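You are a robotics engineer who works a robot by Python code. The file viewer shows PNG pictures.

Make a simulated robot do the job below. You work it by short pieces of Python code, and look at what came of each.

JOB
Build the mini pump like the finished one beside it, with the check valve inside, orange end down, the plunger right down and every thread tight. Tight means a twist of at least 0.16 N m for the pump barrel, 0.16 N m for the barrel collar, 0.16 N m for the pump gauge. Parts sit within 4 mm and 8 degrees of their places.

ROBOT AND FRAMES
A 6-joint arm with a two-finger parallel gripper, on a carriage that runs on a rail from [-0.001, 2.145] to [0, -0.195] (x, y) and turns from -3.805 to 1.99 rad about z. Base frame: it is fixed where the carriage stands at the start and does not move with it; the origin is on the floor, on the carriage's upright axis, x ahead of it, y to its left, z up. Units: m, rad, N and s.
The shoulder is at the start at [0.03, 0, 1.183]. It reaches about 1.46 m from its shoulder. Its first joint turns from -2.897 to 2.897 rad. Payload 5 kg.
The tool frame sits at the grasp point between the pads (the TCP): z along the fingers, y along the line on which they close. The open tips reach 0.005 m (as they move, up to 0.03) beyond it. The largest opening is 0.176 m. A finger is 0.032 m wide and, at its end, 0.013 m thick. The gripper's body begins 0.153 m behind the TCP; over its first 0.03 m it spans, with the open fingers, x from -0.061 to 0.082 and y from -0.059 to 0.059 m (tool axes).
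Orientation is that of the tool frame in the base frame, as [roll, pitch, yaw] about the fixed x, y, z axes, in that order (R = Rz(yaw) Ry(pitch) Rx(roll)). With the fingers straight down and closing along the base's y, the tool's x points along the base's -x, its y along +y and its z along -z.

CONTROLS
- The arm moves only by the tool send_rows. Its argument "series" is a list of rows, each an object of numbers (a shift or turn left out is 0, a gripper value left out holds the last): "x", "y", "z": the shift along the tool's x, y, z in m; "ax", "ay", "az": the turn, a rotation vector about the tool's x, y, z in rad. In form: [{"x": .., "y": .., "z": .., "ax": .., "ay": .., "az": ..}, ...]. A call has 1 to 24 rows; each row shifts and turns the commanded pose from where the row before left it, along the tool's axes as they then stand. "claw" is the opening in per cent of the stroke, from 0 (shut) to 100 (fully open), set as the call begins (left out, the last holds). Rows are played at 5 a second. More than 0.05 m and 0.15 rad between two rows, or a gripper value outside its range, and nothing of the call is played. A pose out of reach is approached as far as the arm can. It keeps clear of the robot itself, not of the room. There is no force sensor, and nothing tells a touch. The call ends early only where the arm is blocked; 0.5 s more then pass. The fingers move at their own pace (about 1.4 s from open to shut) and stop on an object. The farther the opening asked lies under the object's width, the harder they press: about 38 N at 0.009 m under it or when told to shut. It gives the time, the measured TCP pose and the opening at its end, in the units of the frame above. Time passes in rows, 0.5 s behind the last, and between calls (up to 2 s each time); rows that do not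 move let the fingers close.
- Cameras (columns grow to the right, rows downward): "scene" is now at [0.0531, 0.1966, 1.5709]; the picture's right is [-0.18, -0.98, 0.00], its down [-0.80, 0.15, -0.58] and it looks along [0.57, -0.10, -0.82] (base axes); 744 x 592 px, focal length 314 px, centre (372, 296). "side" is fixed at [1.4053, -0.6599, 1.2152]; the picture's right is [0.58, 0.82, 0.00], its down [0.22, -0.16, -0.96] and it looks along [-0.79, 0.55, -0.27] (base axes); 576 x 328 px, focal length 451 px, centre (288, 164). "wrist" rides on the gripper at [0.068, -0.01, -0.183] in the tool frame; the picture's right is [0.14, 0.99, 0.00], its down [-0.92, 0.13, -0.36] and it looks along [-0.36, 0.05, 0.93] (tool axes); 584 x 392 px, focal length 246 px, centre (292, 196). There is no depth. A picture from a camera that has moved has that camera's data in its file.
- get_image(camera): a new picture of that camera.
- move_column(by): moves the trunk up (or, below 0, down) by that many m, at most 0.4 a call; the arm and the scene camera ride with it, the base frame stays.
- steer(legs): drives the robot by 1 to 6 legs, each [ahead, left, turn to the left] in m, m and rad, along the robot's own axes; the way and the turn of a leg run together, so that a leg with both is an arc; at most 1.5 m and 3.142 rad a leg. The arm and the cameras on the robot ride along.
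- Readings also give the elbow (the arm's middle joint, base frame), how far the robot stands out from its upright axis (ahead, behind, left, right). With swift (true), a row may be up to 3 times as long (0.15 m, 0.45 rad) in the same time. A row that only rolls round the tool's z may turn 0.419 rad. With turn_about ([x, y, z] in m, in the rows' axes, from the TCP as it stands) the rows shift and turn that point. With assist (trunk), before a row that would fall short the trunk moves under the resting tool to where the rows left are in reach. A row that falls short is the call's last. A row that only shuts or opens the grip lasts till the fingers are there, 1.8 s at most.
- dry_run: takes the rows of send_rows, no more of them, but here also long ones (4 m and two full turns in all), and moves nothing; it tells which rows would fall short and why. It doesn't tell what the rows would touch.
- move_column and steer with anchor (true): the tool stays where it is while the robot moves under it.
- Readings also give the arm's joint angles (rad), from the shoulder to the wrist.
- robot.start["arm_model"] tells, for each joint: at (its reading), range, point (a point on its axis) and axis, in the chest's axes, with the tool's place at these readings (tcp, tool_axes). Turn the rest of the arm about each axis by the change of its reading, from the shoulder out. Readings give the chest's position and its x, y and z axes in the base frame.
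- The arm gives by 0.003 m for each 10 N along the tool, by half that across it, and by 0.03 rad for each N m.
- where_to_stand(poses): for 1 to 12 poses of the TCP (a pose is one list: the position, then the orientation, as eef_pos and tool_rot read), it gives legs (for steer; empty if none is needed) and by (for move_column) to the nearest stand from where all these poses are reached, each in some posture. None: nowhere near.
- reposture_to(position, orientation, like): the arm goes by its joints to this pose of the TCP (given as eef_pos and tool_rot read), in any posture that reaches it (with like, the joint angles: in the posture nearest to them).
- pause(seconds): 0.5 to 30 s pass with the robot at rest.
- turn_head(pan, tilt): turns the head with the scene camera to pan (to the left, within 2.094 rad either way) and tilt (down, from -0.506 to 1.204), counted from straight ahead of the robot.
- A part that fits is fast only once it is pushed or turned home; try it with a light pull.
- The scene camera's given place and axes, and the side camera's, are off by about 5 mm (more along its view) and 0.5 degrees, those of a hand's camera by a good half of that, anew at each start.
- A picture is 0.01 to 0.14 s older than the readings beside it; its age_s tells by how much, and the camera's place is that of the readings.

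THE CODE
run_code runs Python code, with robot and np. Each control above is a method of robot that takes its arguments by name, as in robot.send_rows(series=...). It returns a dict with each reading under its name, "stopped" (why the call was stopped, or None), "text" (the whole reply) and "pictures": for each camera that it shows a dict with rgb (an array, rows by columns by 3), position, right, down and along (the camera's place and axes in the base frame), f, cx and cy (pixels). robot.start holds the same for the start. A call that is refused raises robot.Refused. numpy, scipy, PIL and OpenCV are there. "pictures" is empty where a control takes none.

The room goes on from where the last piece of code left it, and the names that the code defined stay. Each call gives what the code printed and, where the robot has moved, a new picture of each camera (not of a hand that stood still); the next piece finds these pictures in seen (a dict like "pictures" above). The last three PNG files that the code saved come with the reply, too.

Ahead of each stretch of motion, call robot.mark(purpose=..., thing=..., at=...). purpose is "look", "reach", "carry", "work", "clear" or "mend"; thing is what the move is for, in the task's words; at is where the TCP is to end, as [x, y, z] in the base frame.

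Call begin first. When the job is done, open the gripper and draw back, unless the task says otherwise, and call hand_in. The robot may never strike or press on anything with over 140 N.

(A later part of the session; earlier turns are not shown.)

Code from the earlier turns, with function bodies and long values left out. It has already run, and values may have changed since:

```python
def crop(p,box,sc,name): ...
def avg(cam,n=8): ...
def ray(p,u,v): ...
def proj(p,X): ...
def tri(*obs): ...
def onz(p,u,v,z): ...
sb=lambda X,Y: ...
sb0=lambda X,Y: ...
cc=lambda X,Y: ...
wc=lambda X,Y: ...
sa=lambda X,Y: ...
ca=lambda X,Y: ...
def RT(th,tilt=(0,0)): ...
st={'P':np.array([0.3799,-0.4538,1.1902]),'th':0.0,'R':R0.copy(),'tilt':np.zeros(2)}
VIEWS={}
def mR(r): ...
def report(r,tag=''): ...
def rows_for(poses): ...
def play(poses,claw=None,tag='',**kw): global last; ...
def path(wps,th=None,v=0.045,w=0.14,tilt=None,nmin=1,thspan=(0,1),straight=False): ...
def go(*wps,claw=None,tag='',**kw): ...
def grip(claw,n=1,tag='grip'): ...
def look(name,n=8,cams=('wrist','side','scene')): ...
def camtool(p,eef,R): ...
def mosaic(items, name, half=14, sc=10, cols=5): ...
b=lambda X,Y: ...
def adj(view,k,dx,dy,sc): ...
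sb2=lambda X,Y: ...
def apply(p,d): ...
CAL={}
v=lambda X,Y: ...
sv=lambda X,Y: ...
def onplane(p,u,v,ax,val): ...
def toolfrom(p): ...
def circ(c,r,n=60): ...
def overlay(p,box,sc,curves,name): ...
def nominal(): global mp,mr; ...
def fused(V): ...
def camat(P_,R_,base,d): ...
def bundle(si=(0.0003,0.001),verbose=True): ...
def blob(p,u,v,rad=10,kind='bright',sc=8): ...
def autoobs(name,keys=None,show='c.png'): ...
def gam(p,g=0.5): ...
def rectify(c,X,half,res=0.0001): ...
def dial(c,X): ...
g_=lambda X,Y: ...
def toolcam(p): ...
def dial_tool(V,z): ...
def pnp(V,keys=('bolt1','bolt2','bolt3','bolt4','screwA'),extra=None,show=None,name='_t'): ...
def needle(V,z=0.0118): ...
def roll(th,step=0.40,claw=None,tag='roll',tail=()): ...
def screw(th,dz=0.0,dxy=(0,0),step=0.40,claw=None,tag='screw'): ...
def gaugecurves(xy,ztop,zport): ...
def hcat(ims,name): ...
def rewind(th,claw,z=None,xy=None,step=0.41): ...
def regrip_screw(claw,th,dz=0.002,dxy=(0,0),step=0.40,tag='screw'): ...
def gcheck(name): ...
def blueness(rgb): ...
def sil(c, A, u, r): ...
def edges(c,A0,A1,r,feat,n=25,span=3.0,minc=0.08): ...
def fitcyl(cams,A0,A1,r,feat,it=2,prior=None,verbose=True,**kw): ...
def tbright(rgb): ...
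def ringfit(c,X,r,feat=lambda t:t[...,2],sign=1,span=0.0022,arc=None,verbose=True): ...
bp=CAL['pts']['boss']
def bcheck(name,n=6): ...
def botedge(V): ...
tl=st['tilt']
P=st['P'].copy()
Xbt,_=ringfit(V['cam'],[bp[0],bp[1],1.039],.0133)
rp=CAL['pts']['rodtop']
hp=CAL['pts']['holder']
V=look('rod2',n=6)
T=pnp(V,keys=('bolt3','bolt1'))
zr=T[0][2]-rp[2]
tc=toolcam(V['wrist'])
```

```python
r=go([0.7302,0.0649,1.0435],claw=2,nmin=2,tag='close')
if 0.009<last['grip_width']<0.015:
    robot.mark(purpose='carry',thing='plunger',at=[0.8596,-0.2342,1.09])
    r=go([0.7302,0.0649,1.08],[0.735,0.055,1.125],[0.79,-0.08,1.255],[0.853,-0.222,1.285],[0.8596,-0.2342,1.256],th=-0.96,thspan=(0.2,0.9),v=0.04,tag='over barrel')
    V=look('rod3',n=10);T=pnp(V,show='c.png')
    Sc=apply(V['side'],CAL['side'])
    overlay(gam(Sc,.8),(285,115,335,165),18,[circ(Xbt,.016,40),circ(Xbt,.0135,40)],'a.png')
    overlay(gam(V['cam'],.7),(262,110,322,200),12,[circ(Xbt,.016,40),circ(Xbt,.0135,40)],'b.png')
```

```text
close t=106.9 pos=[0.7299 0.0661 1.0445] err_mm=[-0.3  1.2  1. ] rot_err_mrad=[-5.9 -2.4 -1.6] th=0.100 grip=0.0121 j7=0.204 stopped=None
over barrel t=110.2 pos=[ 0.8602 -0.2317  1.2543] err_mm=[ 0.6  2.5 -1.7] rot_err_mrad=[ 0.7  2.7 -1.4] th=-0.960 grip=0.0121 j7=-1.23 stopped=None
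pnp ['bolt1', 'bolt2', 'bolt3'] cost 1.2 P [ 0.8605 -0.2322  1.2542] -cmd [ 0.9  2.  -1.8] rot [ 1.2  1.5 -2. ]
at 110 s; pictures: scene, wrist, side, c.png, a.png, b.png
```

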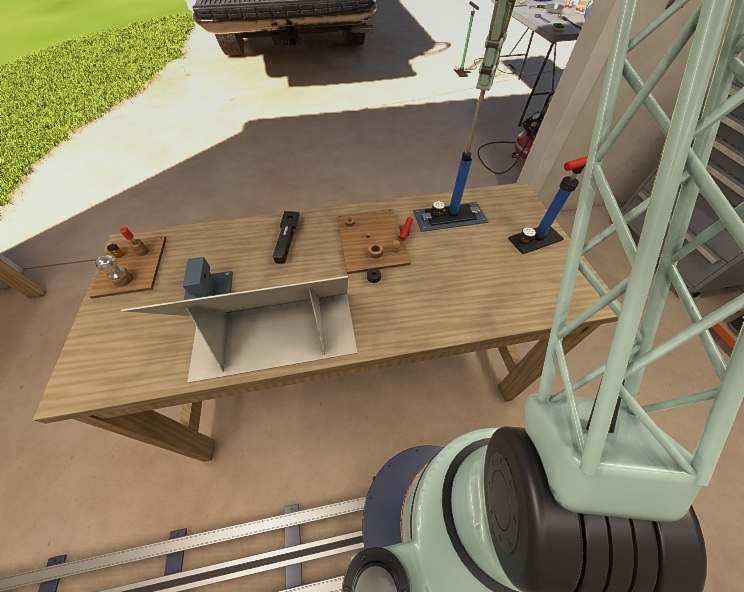

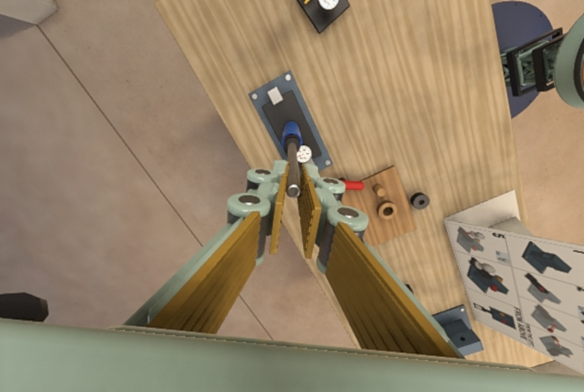

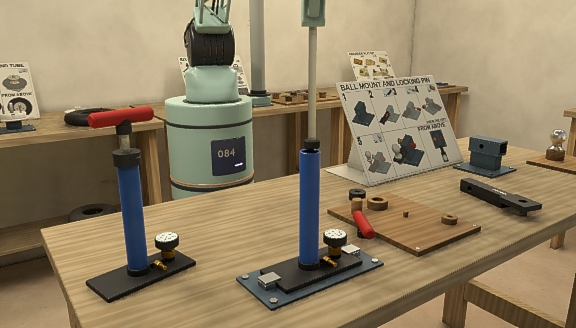

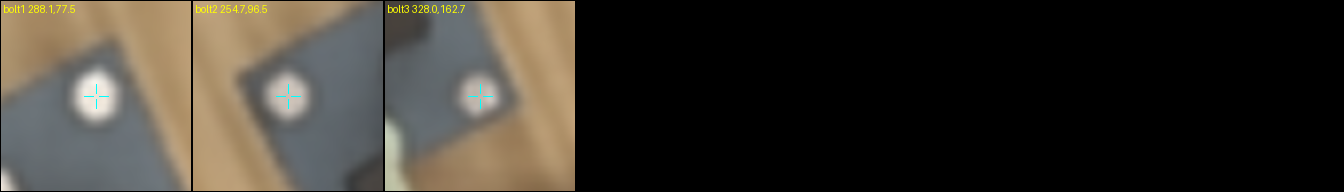

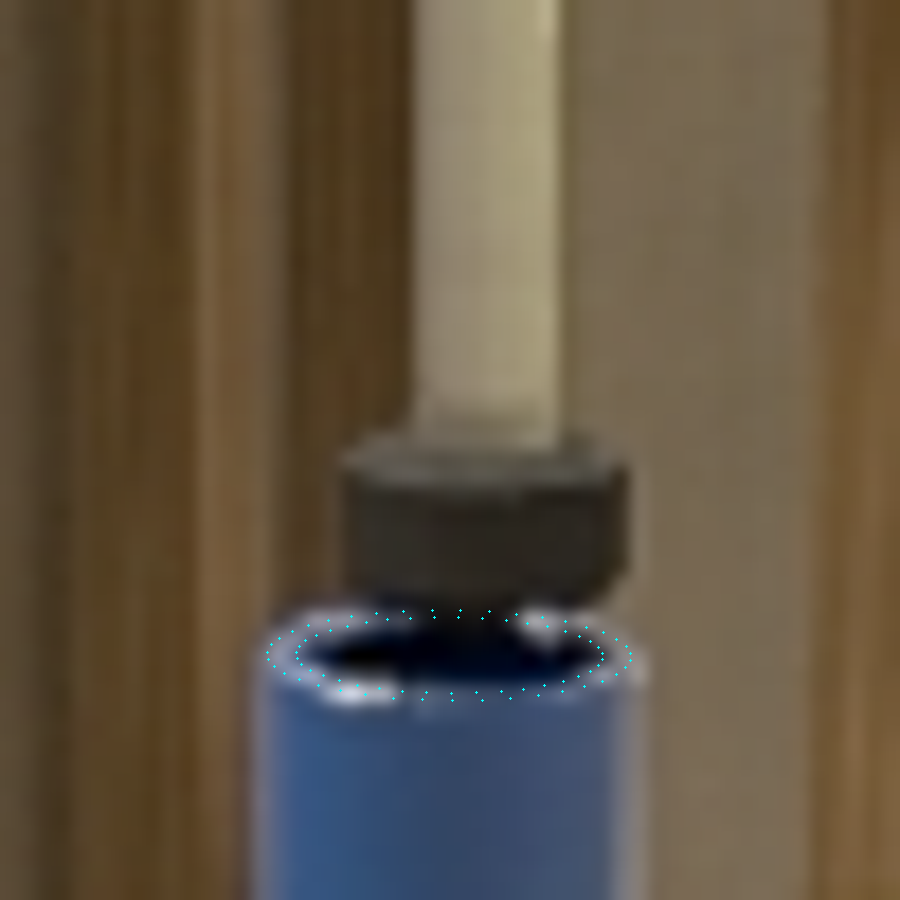

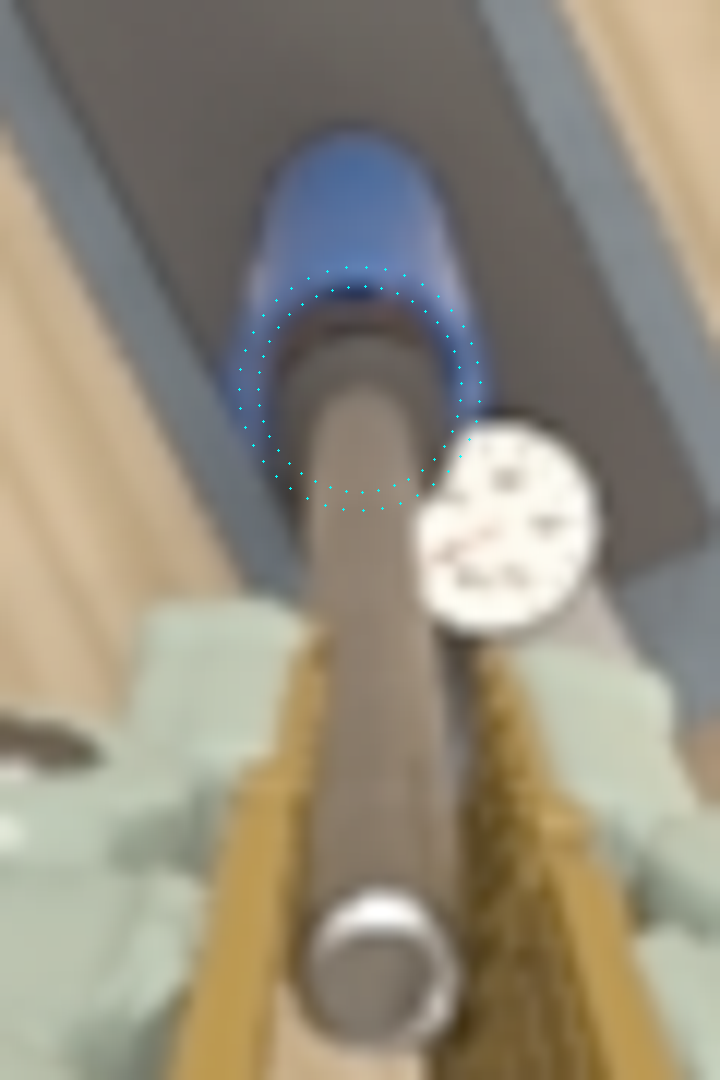

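```python
r=go([0.8578,-0.2367,1.2525],v=0.003,tag='align')
V=look('rod4',n=10);T=pnp(V)
Sc=apply(V['side'],CAL['side'])
overlay(gam(Sc,.8),(285,115,335,165),18,[circ(Xbt,.016,40),circ(Xbt,.0135,40)],'a.png')
overlay(gam(V['cam'],.7),(272,115,312,165),20,[circ(Xbt,.016,40),circ(Xbt+[0,0,.014],.0125,40),circ(Xbt+[0,0,.014],.006,20)],'b.png')
```

```text
align t=110.9 pos=[ 0.8581 -0.2345  1.2513] err_mm=[ 0.3  2.2 -1.2] rot_err_mrad=[ 4.3  2.6 -2.4] th=-0.960 grip=0.0121 j7=-1.236 stopped=None
pnp ['bolt1', 'bolt2', 'bolt3'] cost 3.2 P [ 0.8584 -0.2355  1.2509] -cmd [ 0.6  1.2 -1.6] rot [ 2.7  1.9 -2.9]
at 111 s; pictures: scene, wrist, side, a.png, b.png
```

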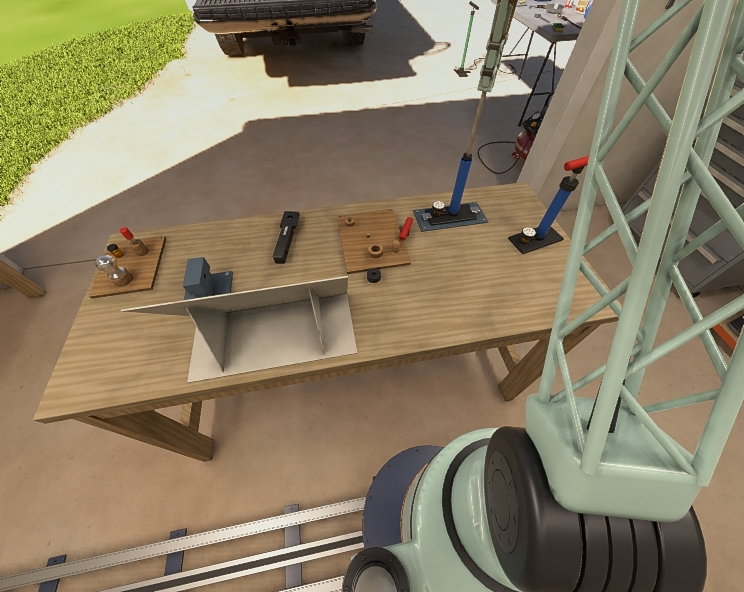

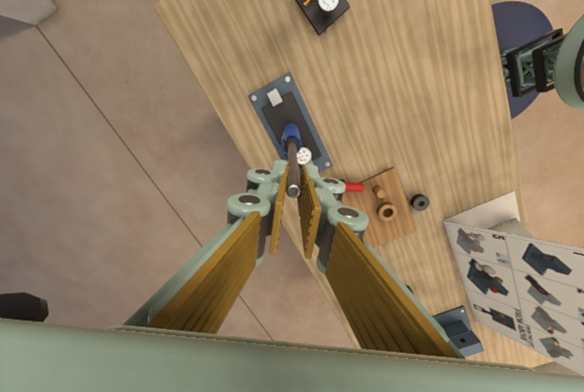

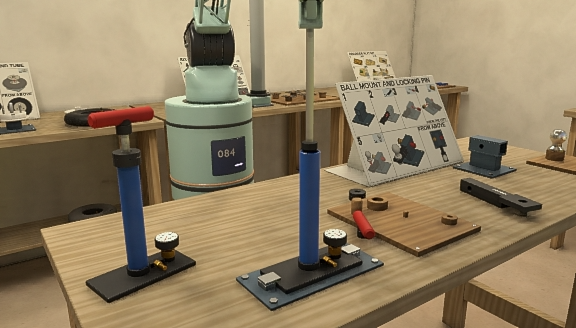

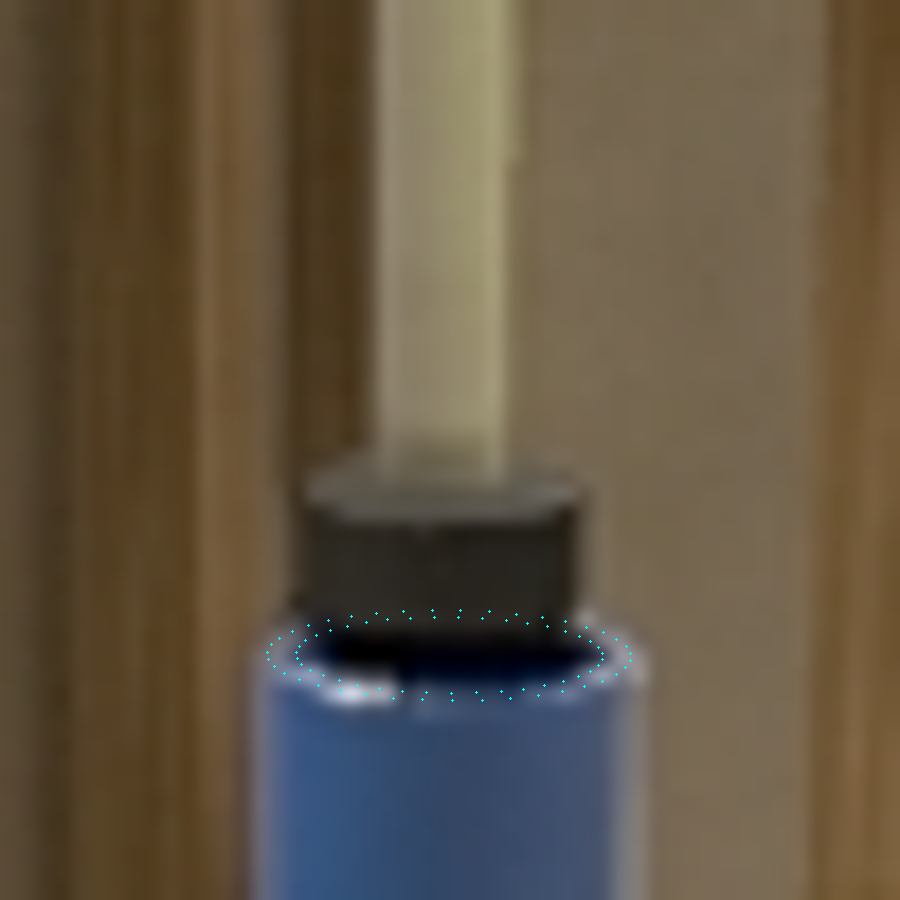

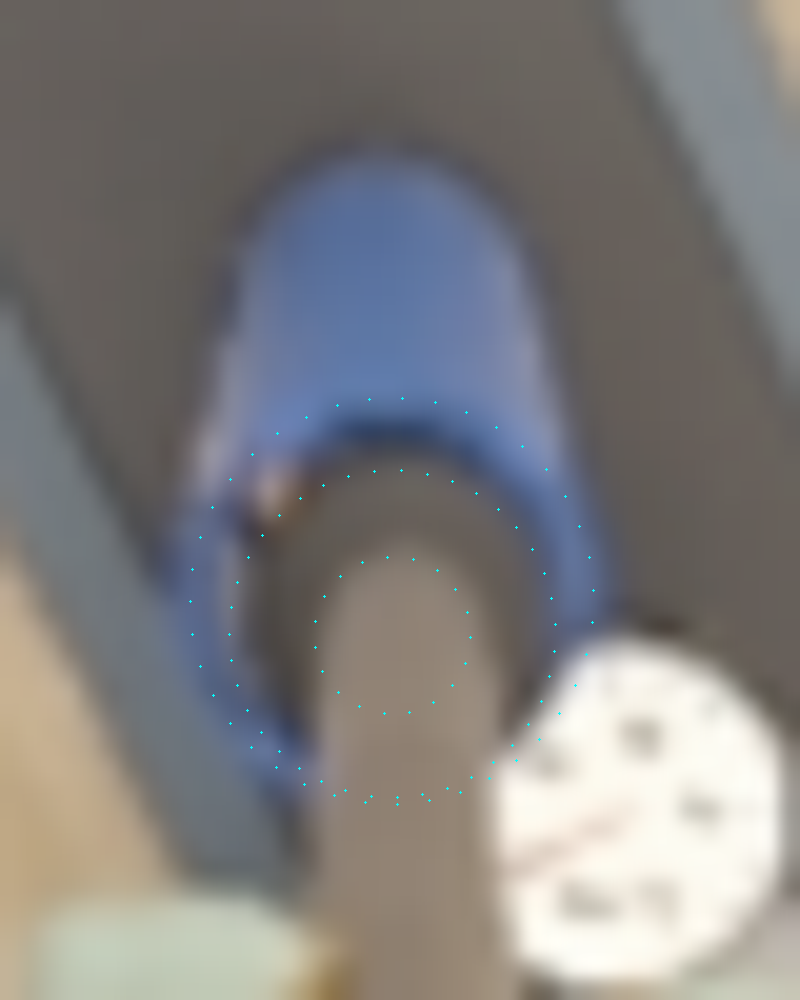

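```python
r=go([0.8588,-0.2364,1.2505],[0.8588,-0.2364,1.239],v=0.004,tag='enter')
V=look('rod5',n=6);T=pnp(V)
Sc=apply(V['side'],CAL['side'])
overlay(gam(Sc,.8),(285,115,335,165),16,[circ(Xbt,.016,40)],'a.png')
```

```text
enter t=112.4 pos=[ 0.8595 -0.235   1.239 ] err_mm=[0.7 1.4 0. ] rot_err_mrad=[ 3.1  1.  -2.4] th=-0.960 grip=0.0121 j7=-1.234 stopped=None
pnp ['bolt1', 'bolt2', 'bolt3'] cost 3.3 P [ 0.8592 -0.2351  1.2387] -cmd [ 0.4  1.3 -0.3] rot [ 1.1  1.1 -2.4]
at 112 s; pictures: scene, wrist, side, a.png
```

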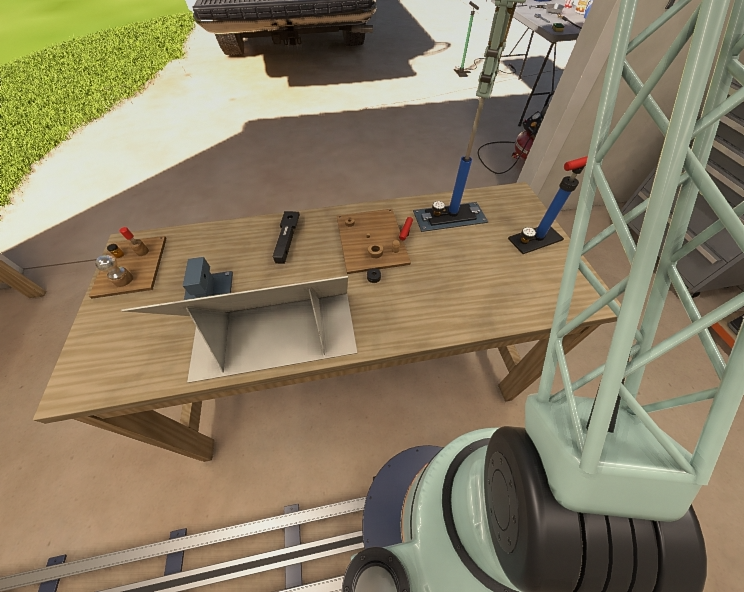

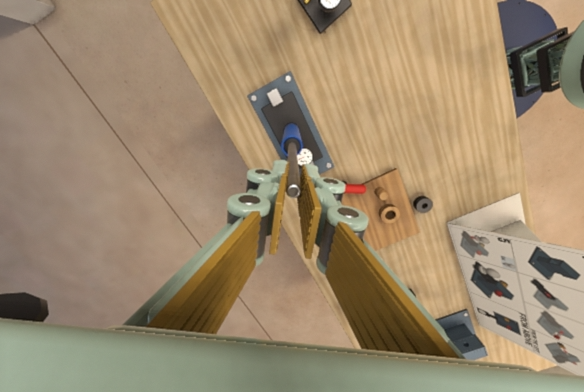

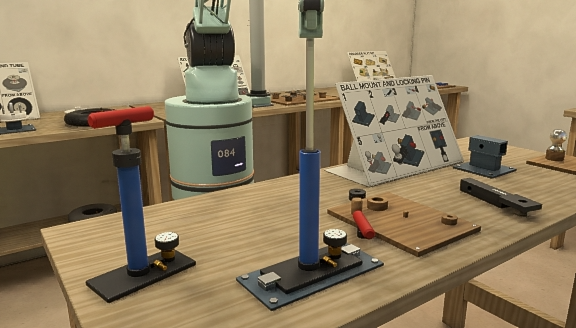

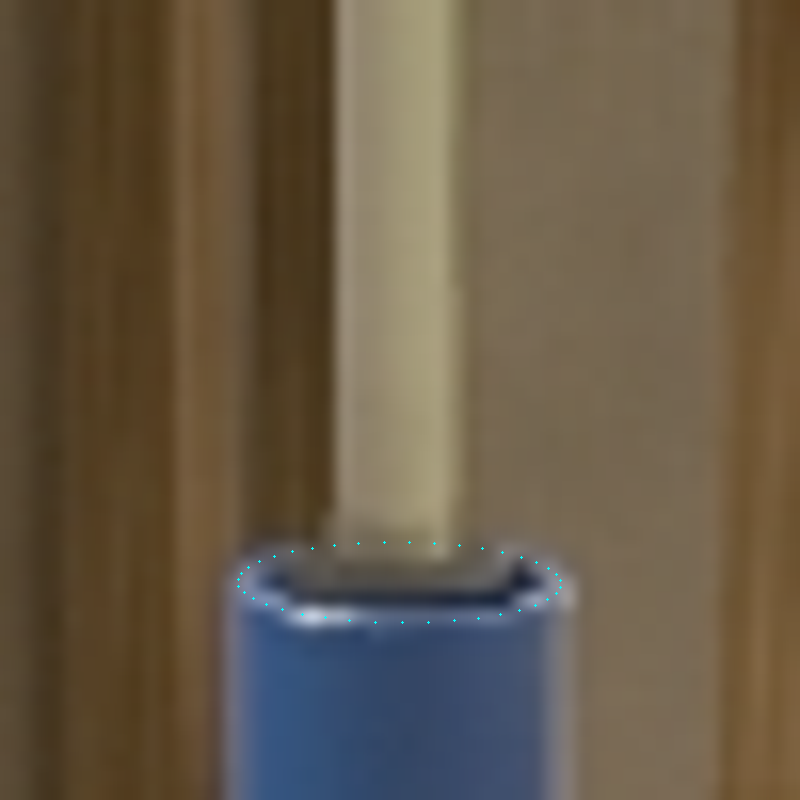

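```python
robot.mark(purpose='work',thing='plunger',at=[0.8593,-0.2348,1.085])
ps=path([[0.8593,-0.2352,1.094]],v=0.022)
ps+=[(np.array([0.8593,-0.2351,z]),st['th'],st['tilt']) for z in (1.090,1.087,1.084)]
r=play(ps,tag='plunge')
V=look('rod6',n=6);T=pnp(V)
tc=toolcam(V['wrist']);Sc=apply(V['side'],CAL['side'])
overlay(tc,(262,160,322,220),12,[circ([0,0,zr],.006,30)],'a.png')
overlay(gam(Sc,.8),(80,95,340,180),5.5,[circ(Xbt,.016,40)],'b.png')
```

```text
plunge t=115.0 pos=[ 0.8592 -0.2346  1.0858] err_mm=[-0.1  0.5  1.8] rot_err_mrad=[ 1.5  2.1 -2.4] th=-0.960 grip=0.0121 j7=-1.234 stopped=None
pnp ['bolt1', 'bolt2'] cost 0.7 P [ 0.8594 -0.2343  1.0856] -cmd [0.1 0.8 1.6] rot [ 2.2  1.9 -2.9]
at 115 s; pictures: scene, wrist, side, a.png, b.png
```

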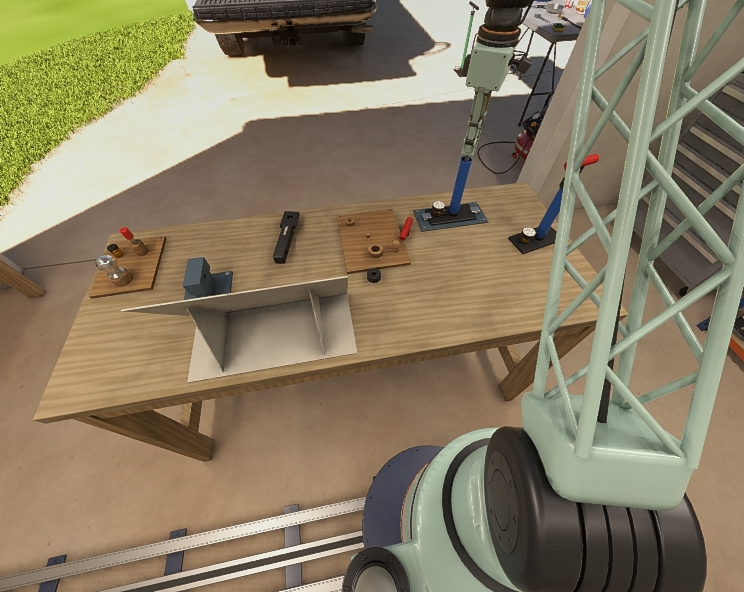

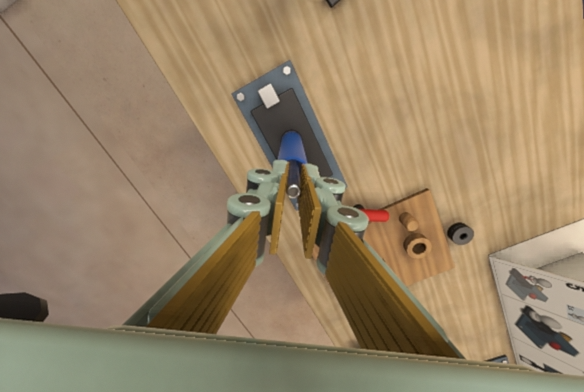

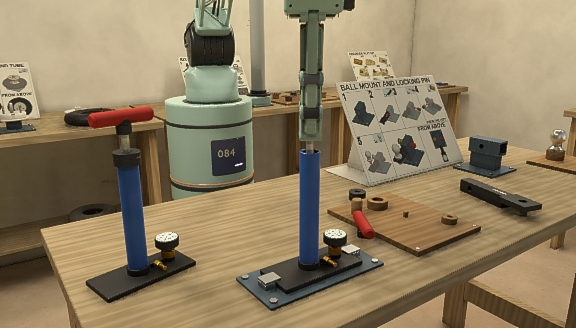

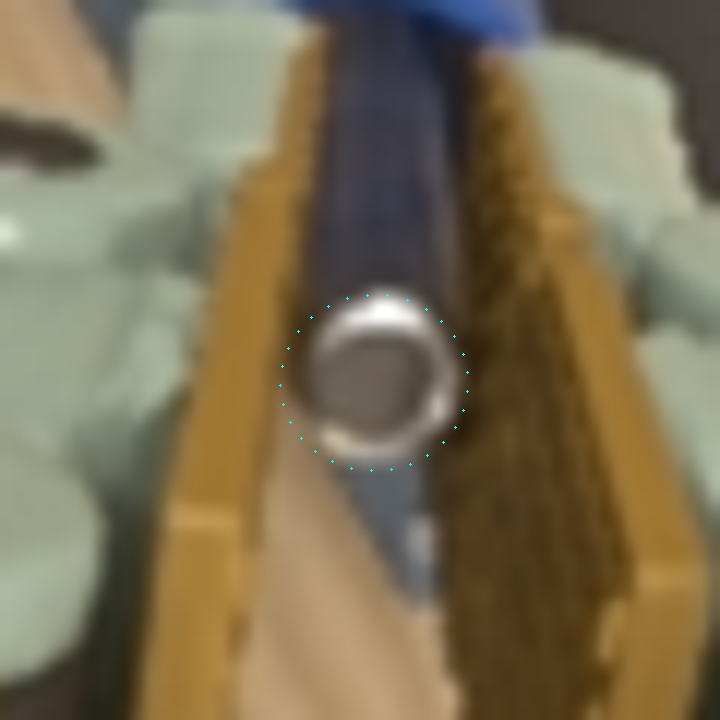

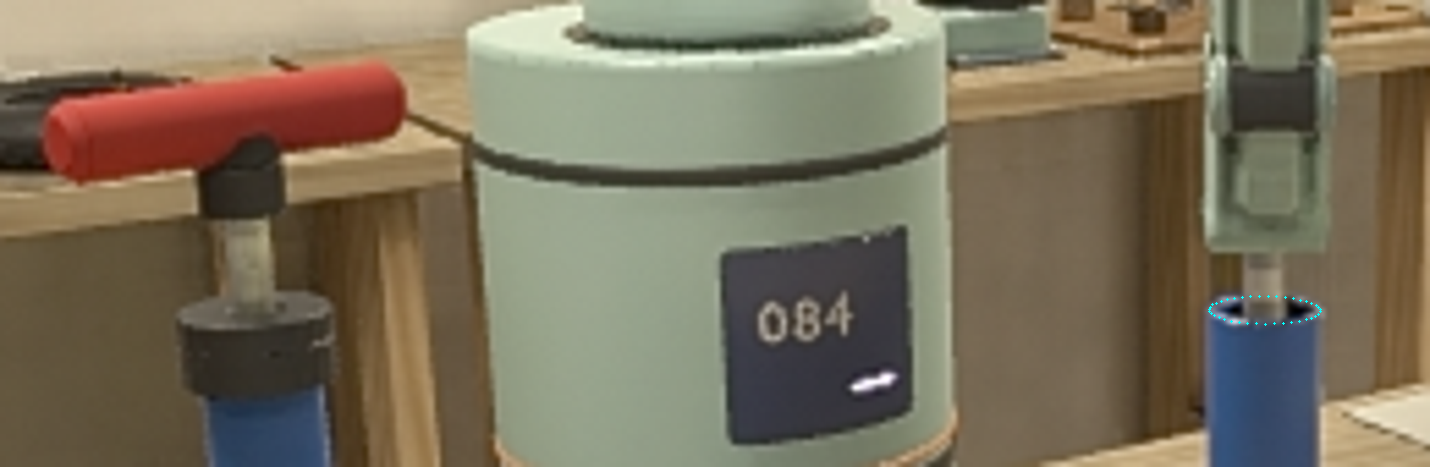

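```python
robot.mark(purpose='clear',thing='plunger',at=[0.859,-0.235,1.135])
r=grip(20,tag='open')
V=look('rod7',n=4);T=pnp(V)
robot.mark(purpose='reach',thing='barrel collar',at=[0.641,0.0876,0.853])
r=go([0.858,-0.233,1.13],[0.80,-0.14,1.135],[0.68,0.035,0.99],[0.641,0.0876,0.885],th=-2.9,thspan=(0.08,0.92),claw=32,tag='over collar')
V=look('col1');T=pnp(V,keys=('gholder',))
Xc,_=ringfit(V['cam'],[0.641,0.0876,0.8422],.007,span=.003)
overlay(gam(V['cam'],.7),(240,120,350,220),9,[circ(Xc,.021,40),circ(Xc,.007,30)],'a.png')
crop(gam(V['side'],.8),(285,100,335,165),14,'b.png')
```

```text
open t=115.8 pos=[ 0.858  -0.2329  1.0846] err_mm=[-1.3  2.2  0.6] rot_err_mrad=[ 1.5  2.1 -2.4] th=-0.960 grip=0.0348 j7=-1.234 stopped=None
pnp ['bolt1', 'bolt2', 'bolt4', 'screwA'] cost 3.7 P [ 0.8595 -0.2343  1.0838] -cmd [ 0.2  0.8 -0.2] rot [ 1.9  1.8 -4. ]
over collar t=120.1 pos=[0.6435 0.0892 0.8851] err_mm=[2.5 1.6 0.1] rot_err_mrad=[ 1.8 -3.5  1.6] th=-2.900 grip=0.0559 j7=-2.758 stopped=None
pnp [] cost 0.0 P [0.6426 0.0893 0.8851] -cmd [1.6 1.7 0.1] rot [ 1.  -4.3 -0. ]
ring [0.6403 0.0886 0.8422] r 7.52 n 72 mad 0.15
at 120 s; pictures: scene, wrist, side, a.png, b.png
```

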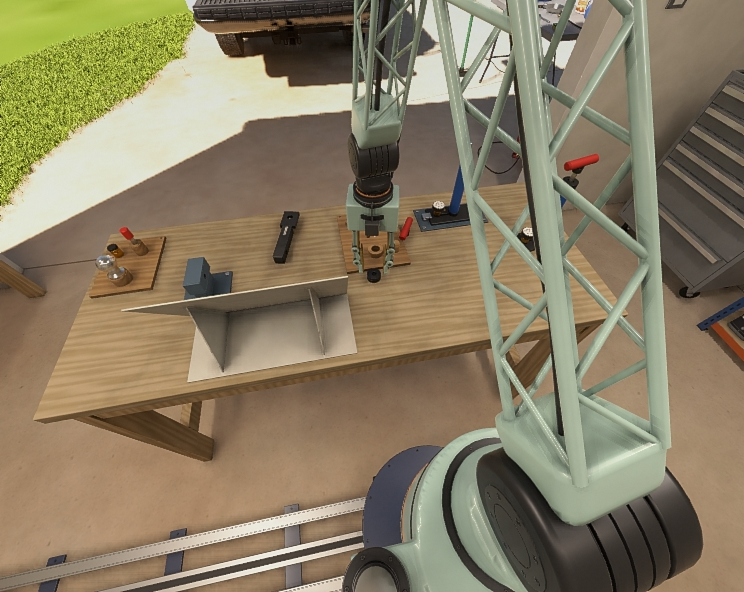

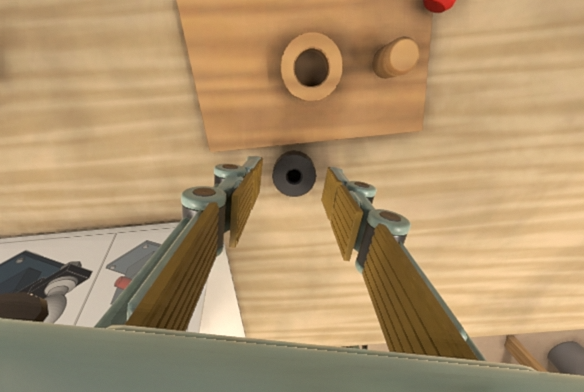

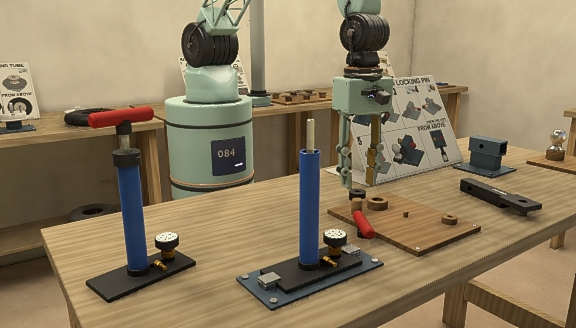

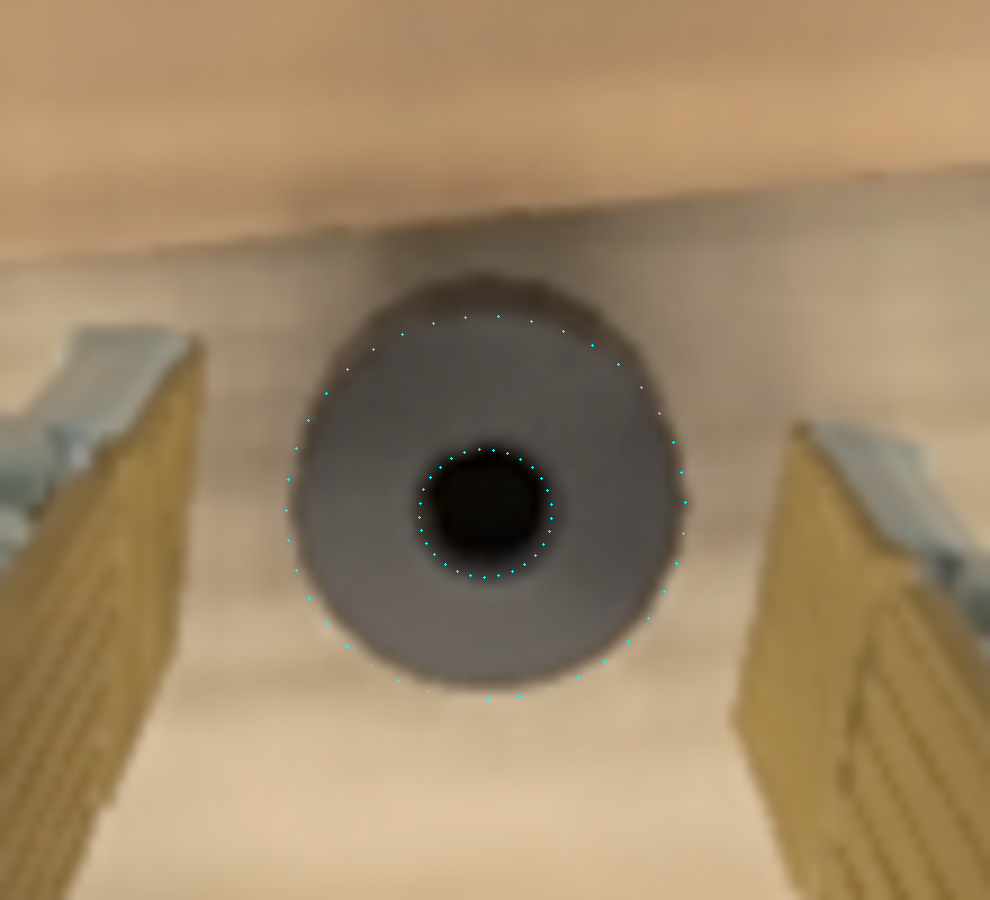

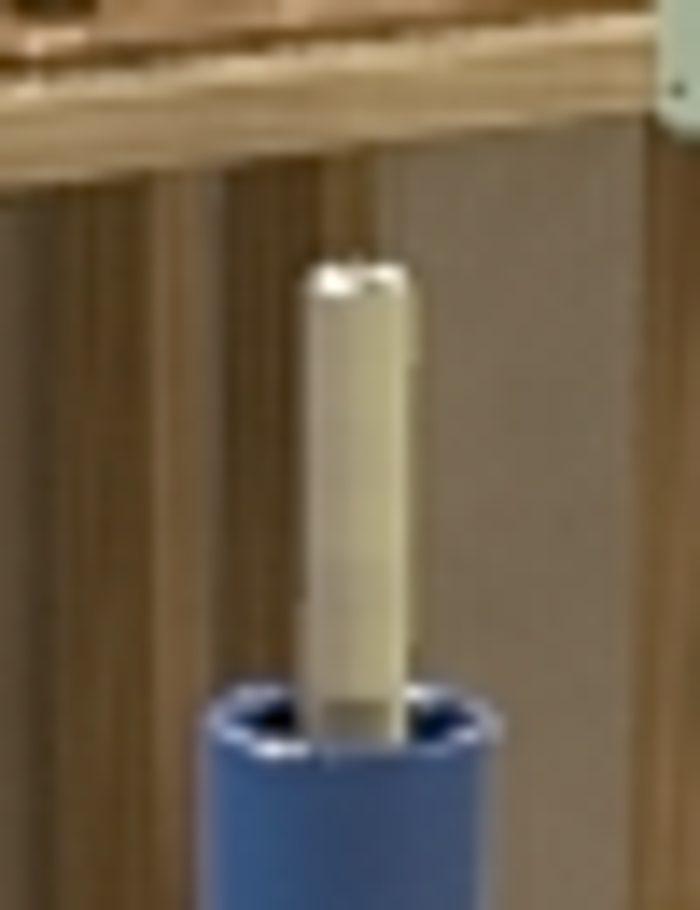

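```python
r=go([0.6398,0.0874,0.870],[0.6398,0.0874,0.8523],v=0.012,tag='down')
V=look('col2',n=6);T=pnp(V,keys=())
zc=T[0][2]-0.8422;tc=toolcam(V['wrist']);print(zc)
Xh,_=ringfit(tc,[0,0,zc],.0075,span=.003)
Xo,_=ringfit(tc,Xh,.0207,span=.002,feat=lambda t:t[...,0],arc=lambda a:np.cos(a)<0.2)
overlay(gam(tc,.7),(240,135,350,225),9,[circ(Xo,.0207,40),circ(Xh,.0075,30)],'a.png')
```

```text
down t=121.3 pos=[0.641  0.0874 0.852 ] err_mm=[ 1.2  0.  -0.3] rot_err_mrad=[ 3.7 -4.  -0.4] th=-2.900 grip=0.0559 j7=-2.77 stopped=None
pnp [] cost 0.0 P [0.6412 0.0873 0.8523] -cmd [ 1.4 -0.1 -0. ] rot [ 3.2 -3.7 -1. ]
0.010090604391884361
ring [-0.0005 -0.0001  0.0101] r 7.51 n 72 mad 0.15
ring [0.0007 0.0002 0.0101] r 21.22 n 41 mad 0.1
at 121 s; pictures: scene, wrist, side, a.png
```

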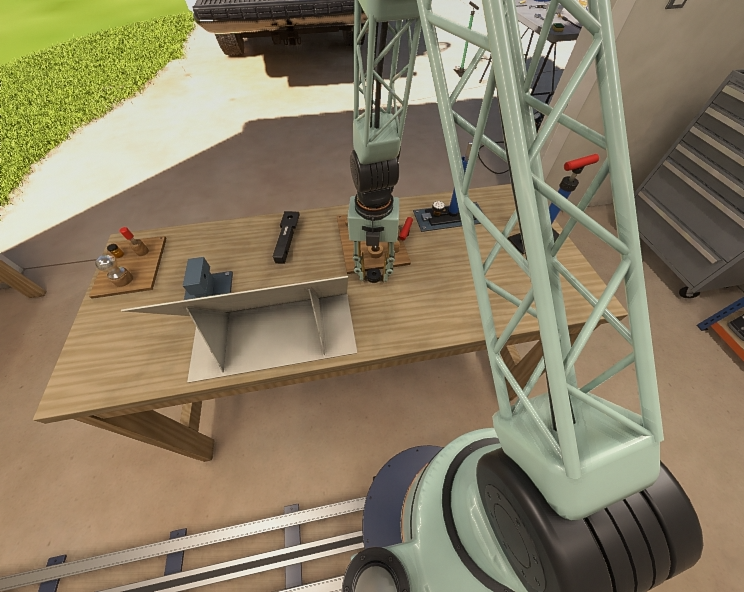

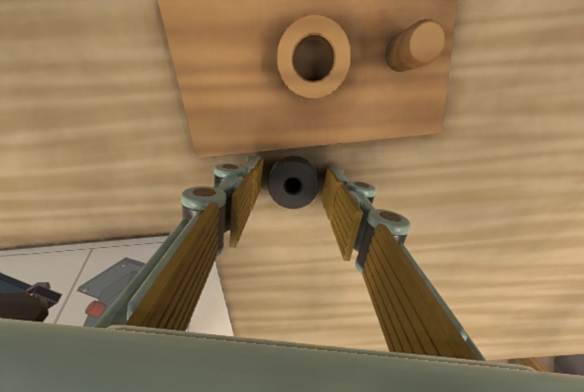

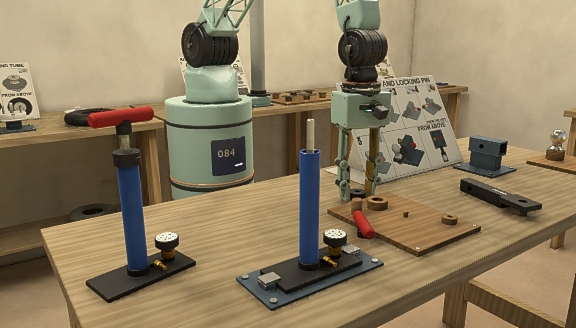

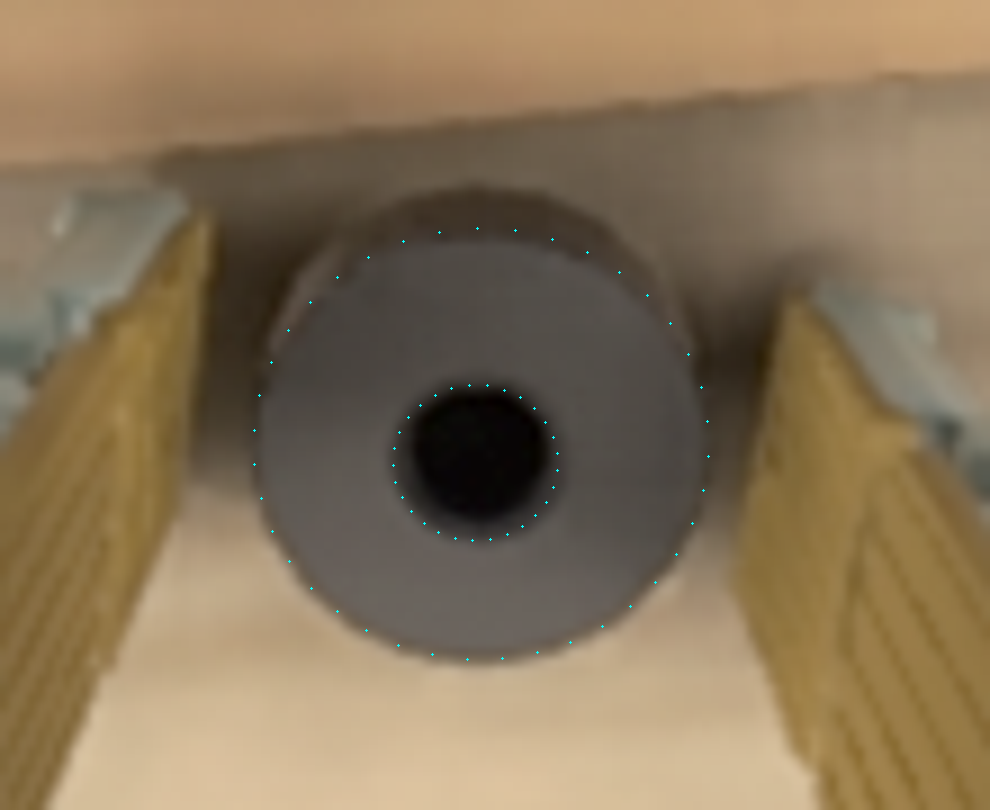

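```python
V7=VIEWS['rod7']
Xr,_=ringfit(V7['cam'],[0.8595,-0.2343,1.0895],.0043,span=.0015,feat=lambda t:t[...,2])
Sc=apply(VIEWS['col1']['side'],CAL['side']);print(tri((V7['cam'],*proj(V7['cam'],Xr)),(Sc,285+360/14,100+274/14)))
r=grip(19.5,tag='close')
if 0.038<last['grip_width']<0.044:
    robot.mark(purpose='carry',thing='barrel collar',at=[0.8596,-0.2342,1.065])
    r=go([0.643,0.083,0.90],[0.73,-0.06,1.09],[0.845,-0.215,1.148],[0.8596,-0.2345,1.123],th=-2.66,thspan=(0.15,0.9),tag='over rod')
    V=look('col3',n=8);T=pnp(V,show='c.png')
    tc=toolcam(V['wrist']);Xh,_=ringfit(tc,[0,0,zc],.0075,span=.003)
    Sc=apply(V['side'],CAL['side'])
    overlay(gam(Sc,.8),(280,85,340,160),13,[circ(Xr,.006,20),circ([Xr[0],Xr[1],T[0][2]-.0303],.0207,50)],'a.png')
    overlay(gam(V['cam'],.7),(240,115,350,225),9,[circ(Xbt,.016,40)],'b.png')
```

```text
ring [ 0.86   -0.2338  1.0895] r 4.72 n 57 mad 0.36
(array([ 0.86  , -0.2338,  1.09  ]), [array([-0.0261,  0.23  ]), array([-0.1061,  0.0403])])
close t=122.1 pos=[0.6413 0.0875 0.8517] err_mm=[ 1.5  0.1 -0.6] rot_err_mrad=[ 3.7 -4.  -0.4] th=-2.900 grip=0.0416 j7=-2.77 stopped=None
over rod t=125.5 pos=[ 0.8585 -0.2361  1.1237] err_mm=[-1.1 -1.6  0.7] rot_err_mrad=[-0.1  1.2 -3.4] th=-2.660 grip=0.0416 j7=-2.934 stopped=None
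pnp ['bolt1', 'bolt2', 'bolt4', 'screwA'] cost 1.5 P [ 0.8593 -0.2356  1.1224] -cmd [-0.3 -1.1 -0.6] rot [-0.8  1.1 -2.5]
ring [0.0001 0.0001 0.0101] r 8.44 n 72 mad 0.17
at 125 s; pictures: scene, wrist, side, c.png, a.png, b.png
```

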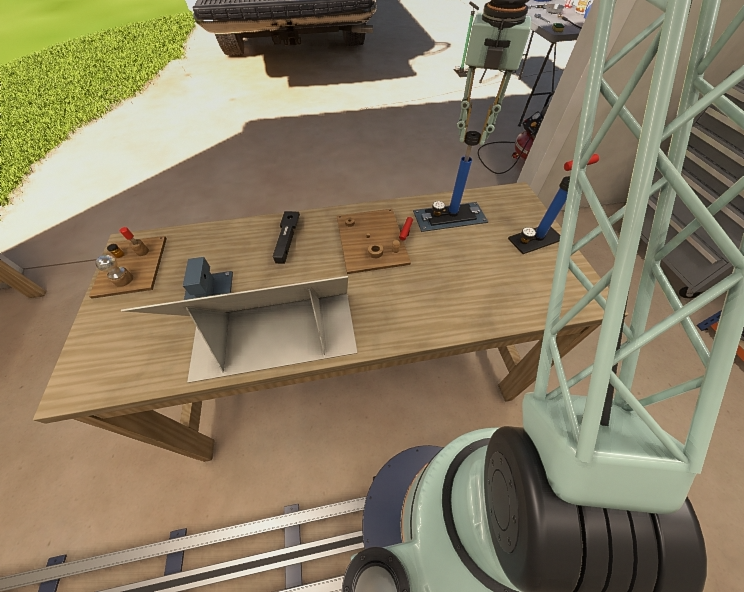

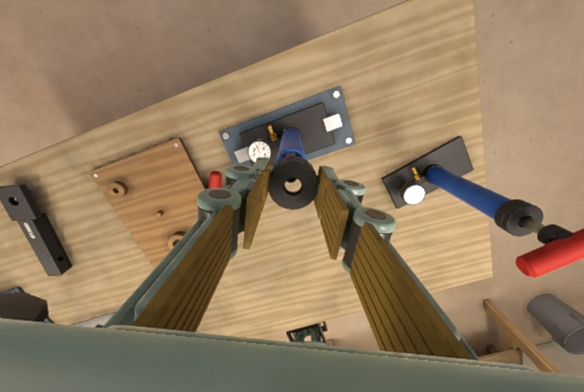

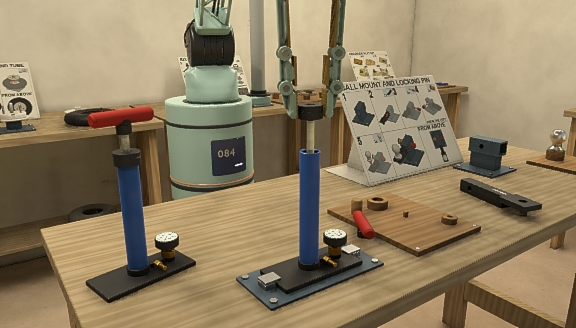

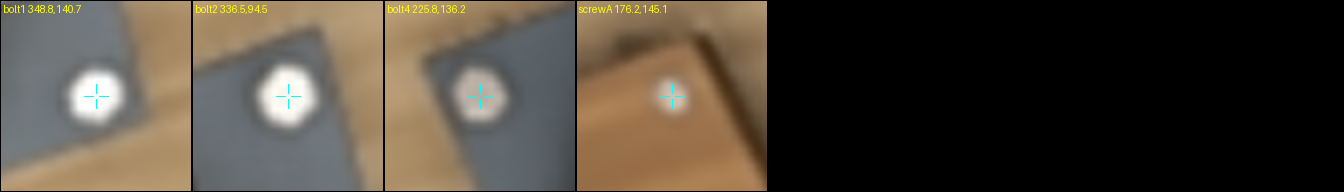

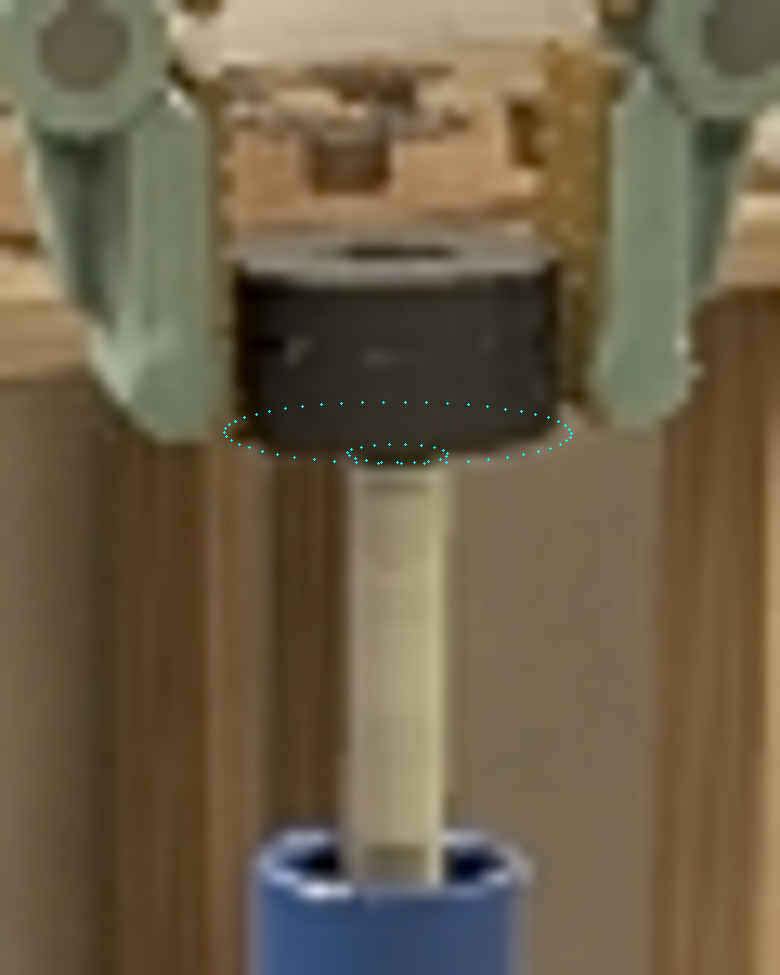

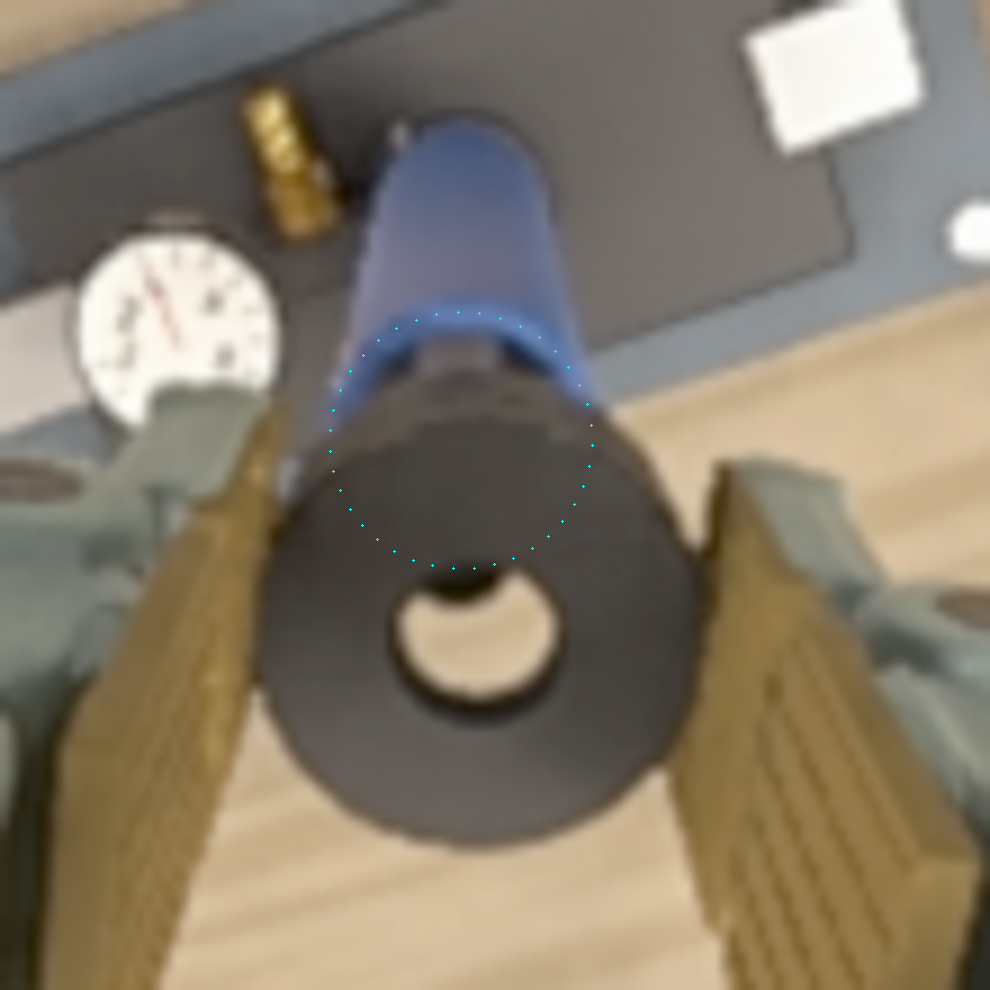

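```python
ps=[(np.array([0.8600,-0.2338,z]),st['th'],st['tilt']) for z in (1.118,1.112,1.107,1.103,1.099,1.093)]+[(np.array([0.8598,-0.2342,z]),st['th'],st['tilt']) for z in (1.085,1.078,1.074,1.072)]
r=play(ps,tag='thread on')
V=look('col4',n=8);T=pnp(V)
Sc=apply(V['side'],CAL['side'])
overlay(gam(Sc,.8),(280,105,340,170),14,[circ(Xbt,.016,40),circ([Xbt[0],Xbt[1],T[0][2]-.0303],.0207,50)],'a.png')
overlay(gam(V['cam'],.7),(240,115,350,225),9,[circ([Xbt[0],Xbt[1],T[0][2]-zc],.0207,50)],'b.png')
```

```text
thread on t=127.8 pos=[ 0.8601 -0.2332  1.0715] err_mm=[ 0.3  1.  -0.5] rot_err_mrad=[-0.1  1.2 -3.4] th=-2.660 grip=0.0416 j7=-2.93 stopped=None
pnp ['bolt1', 'bolt2', 'bolt4', 'screwA'] cost 0.4 P [ 0.8601 -0.2335  1.0712] -cmd [ 0.3  0.7 -0.8] rot [-1.8  0.2 -2.7]
at 128 s; pictures: scene, wrist, side, a.png, b.png
```

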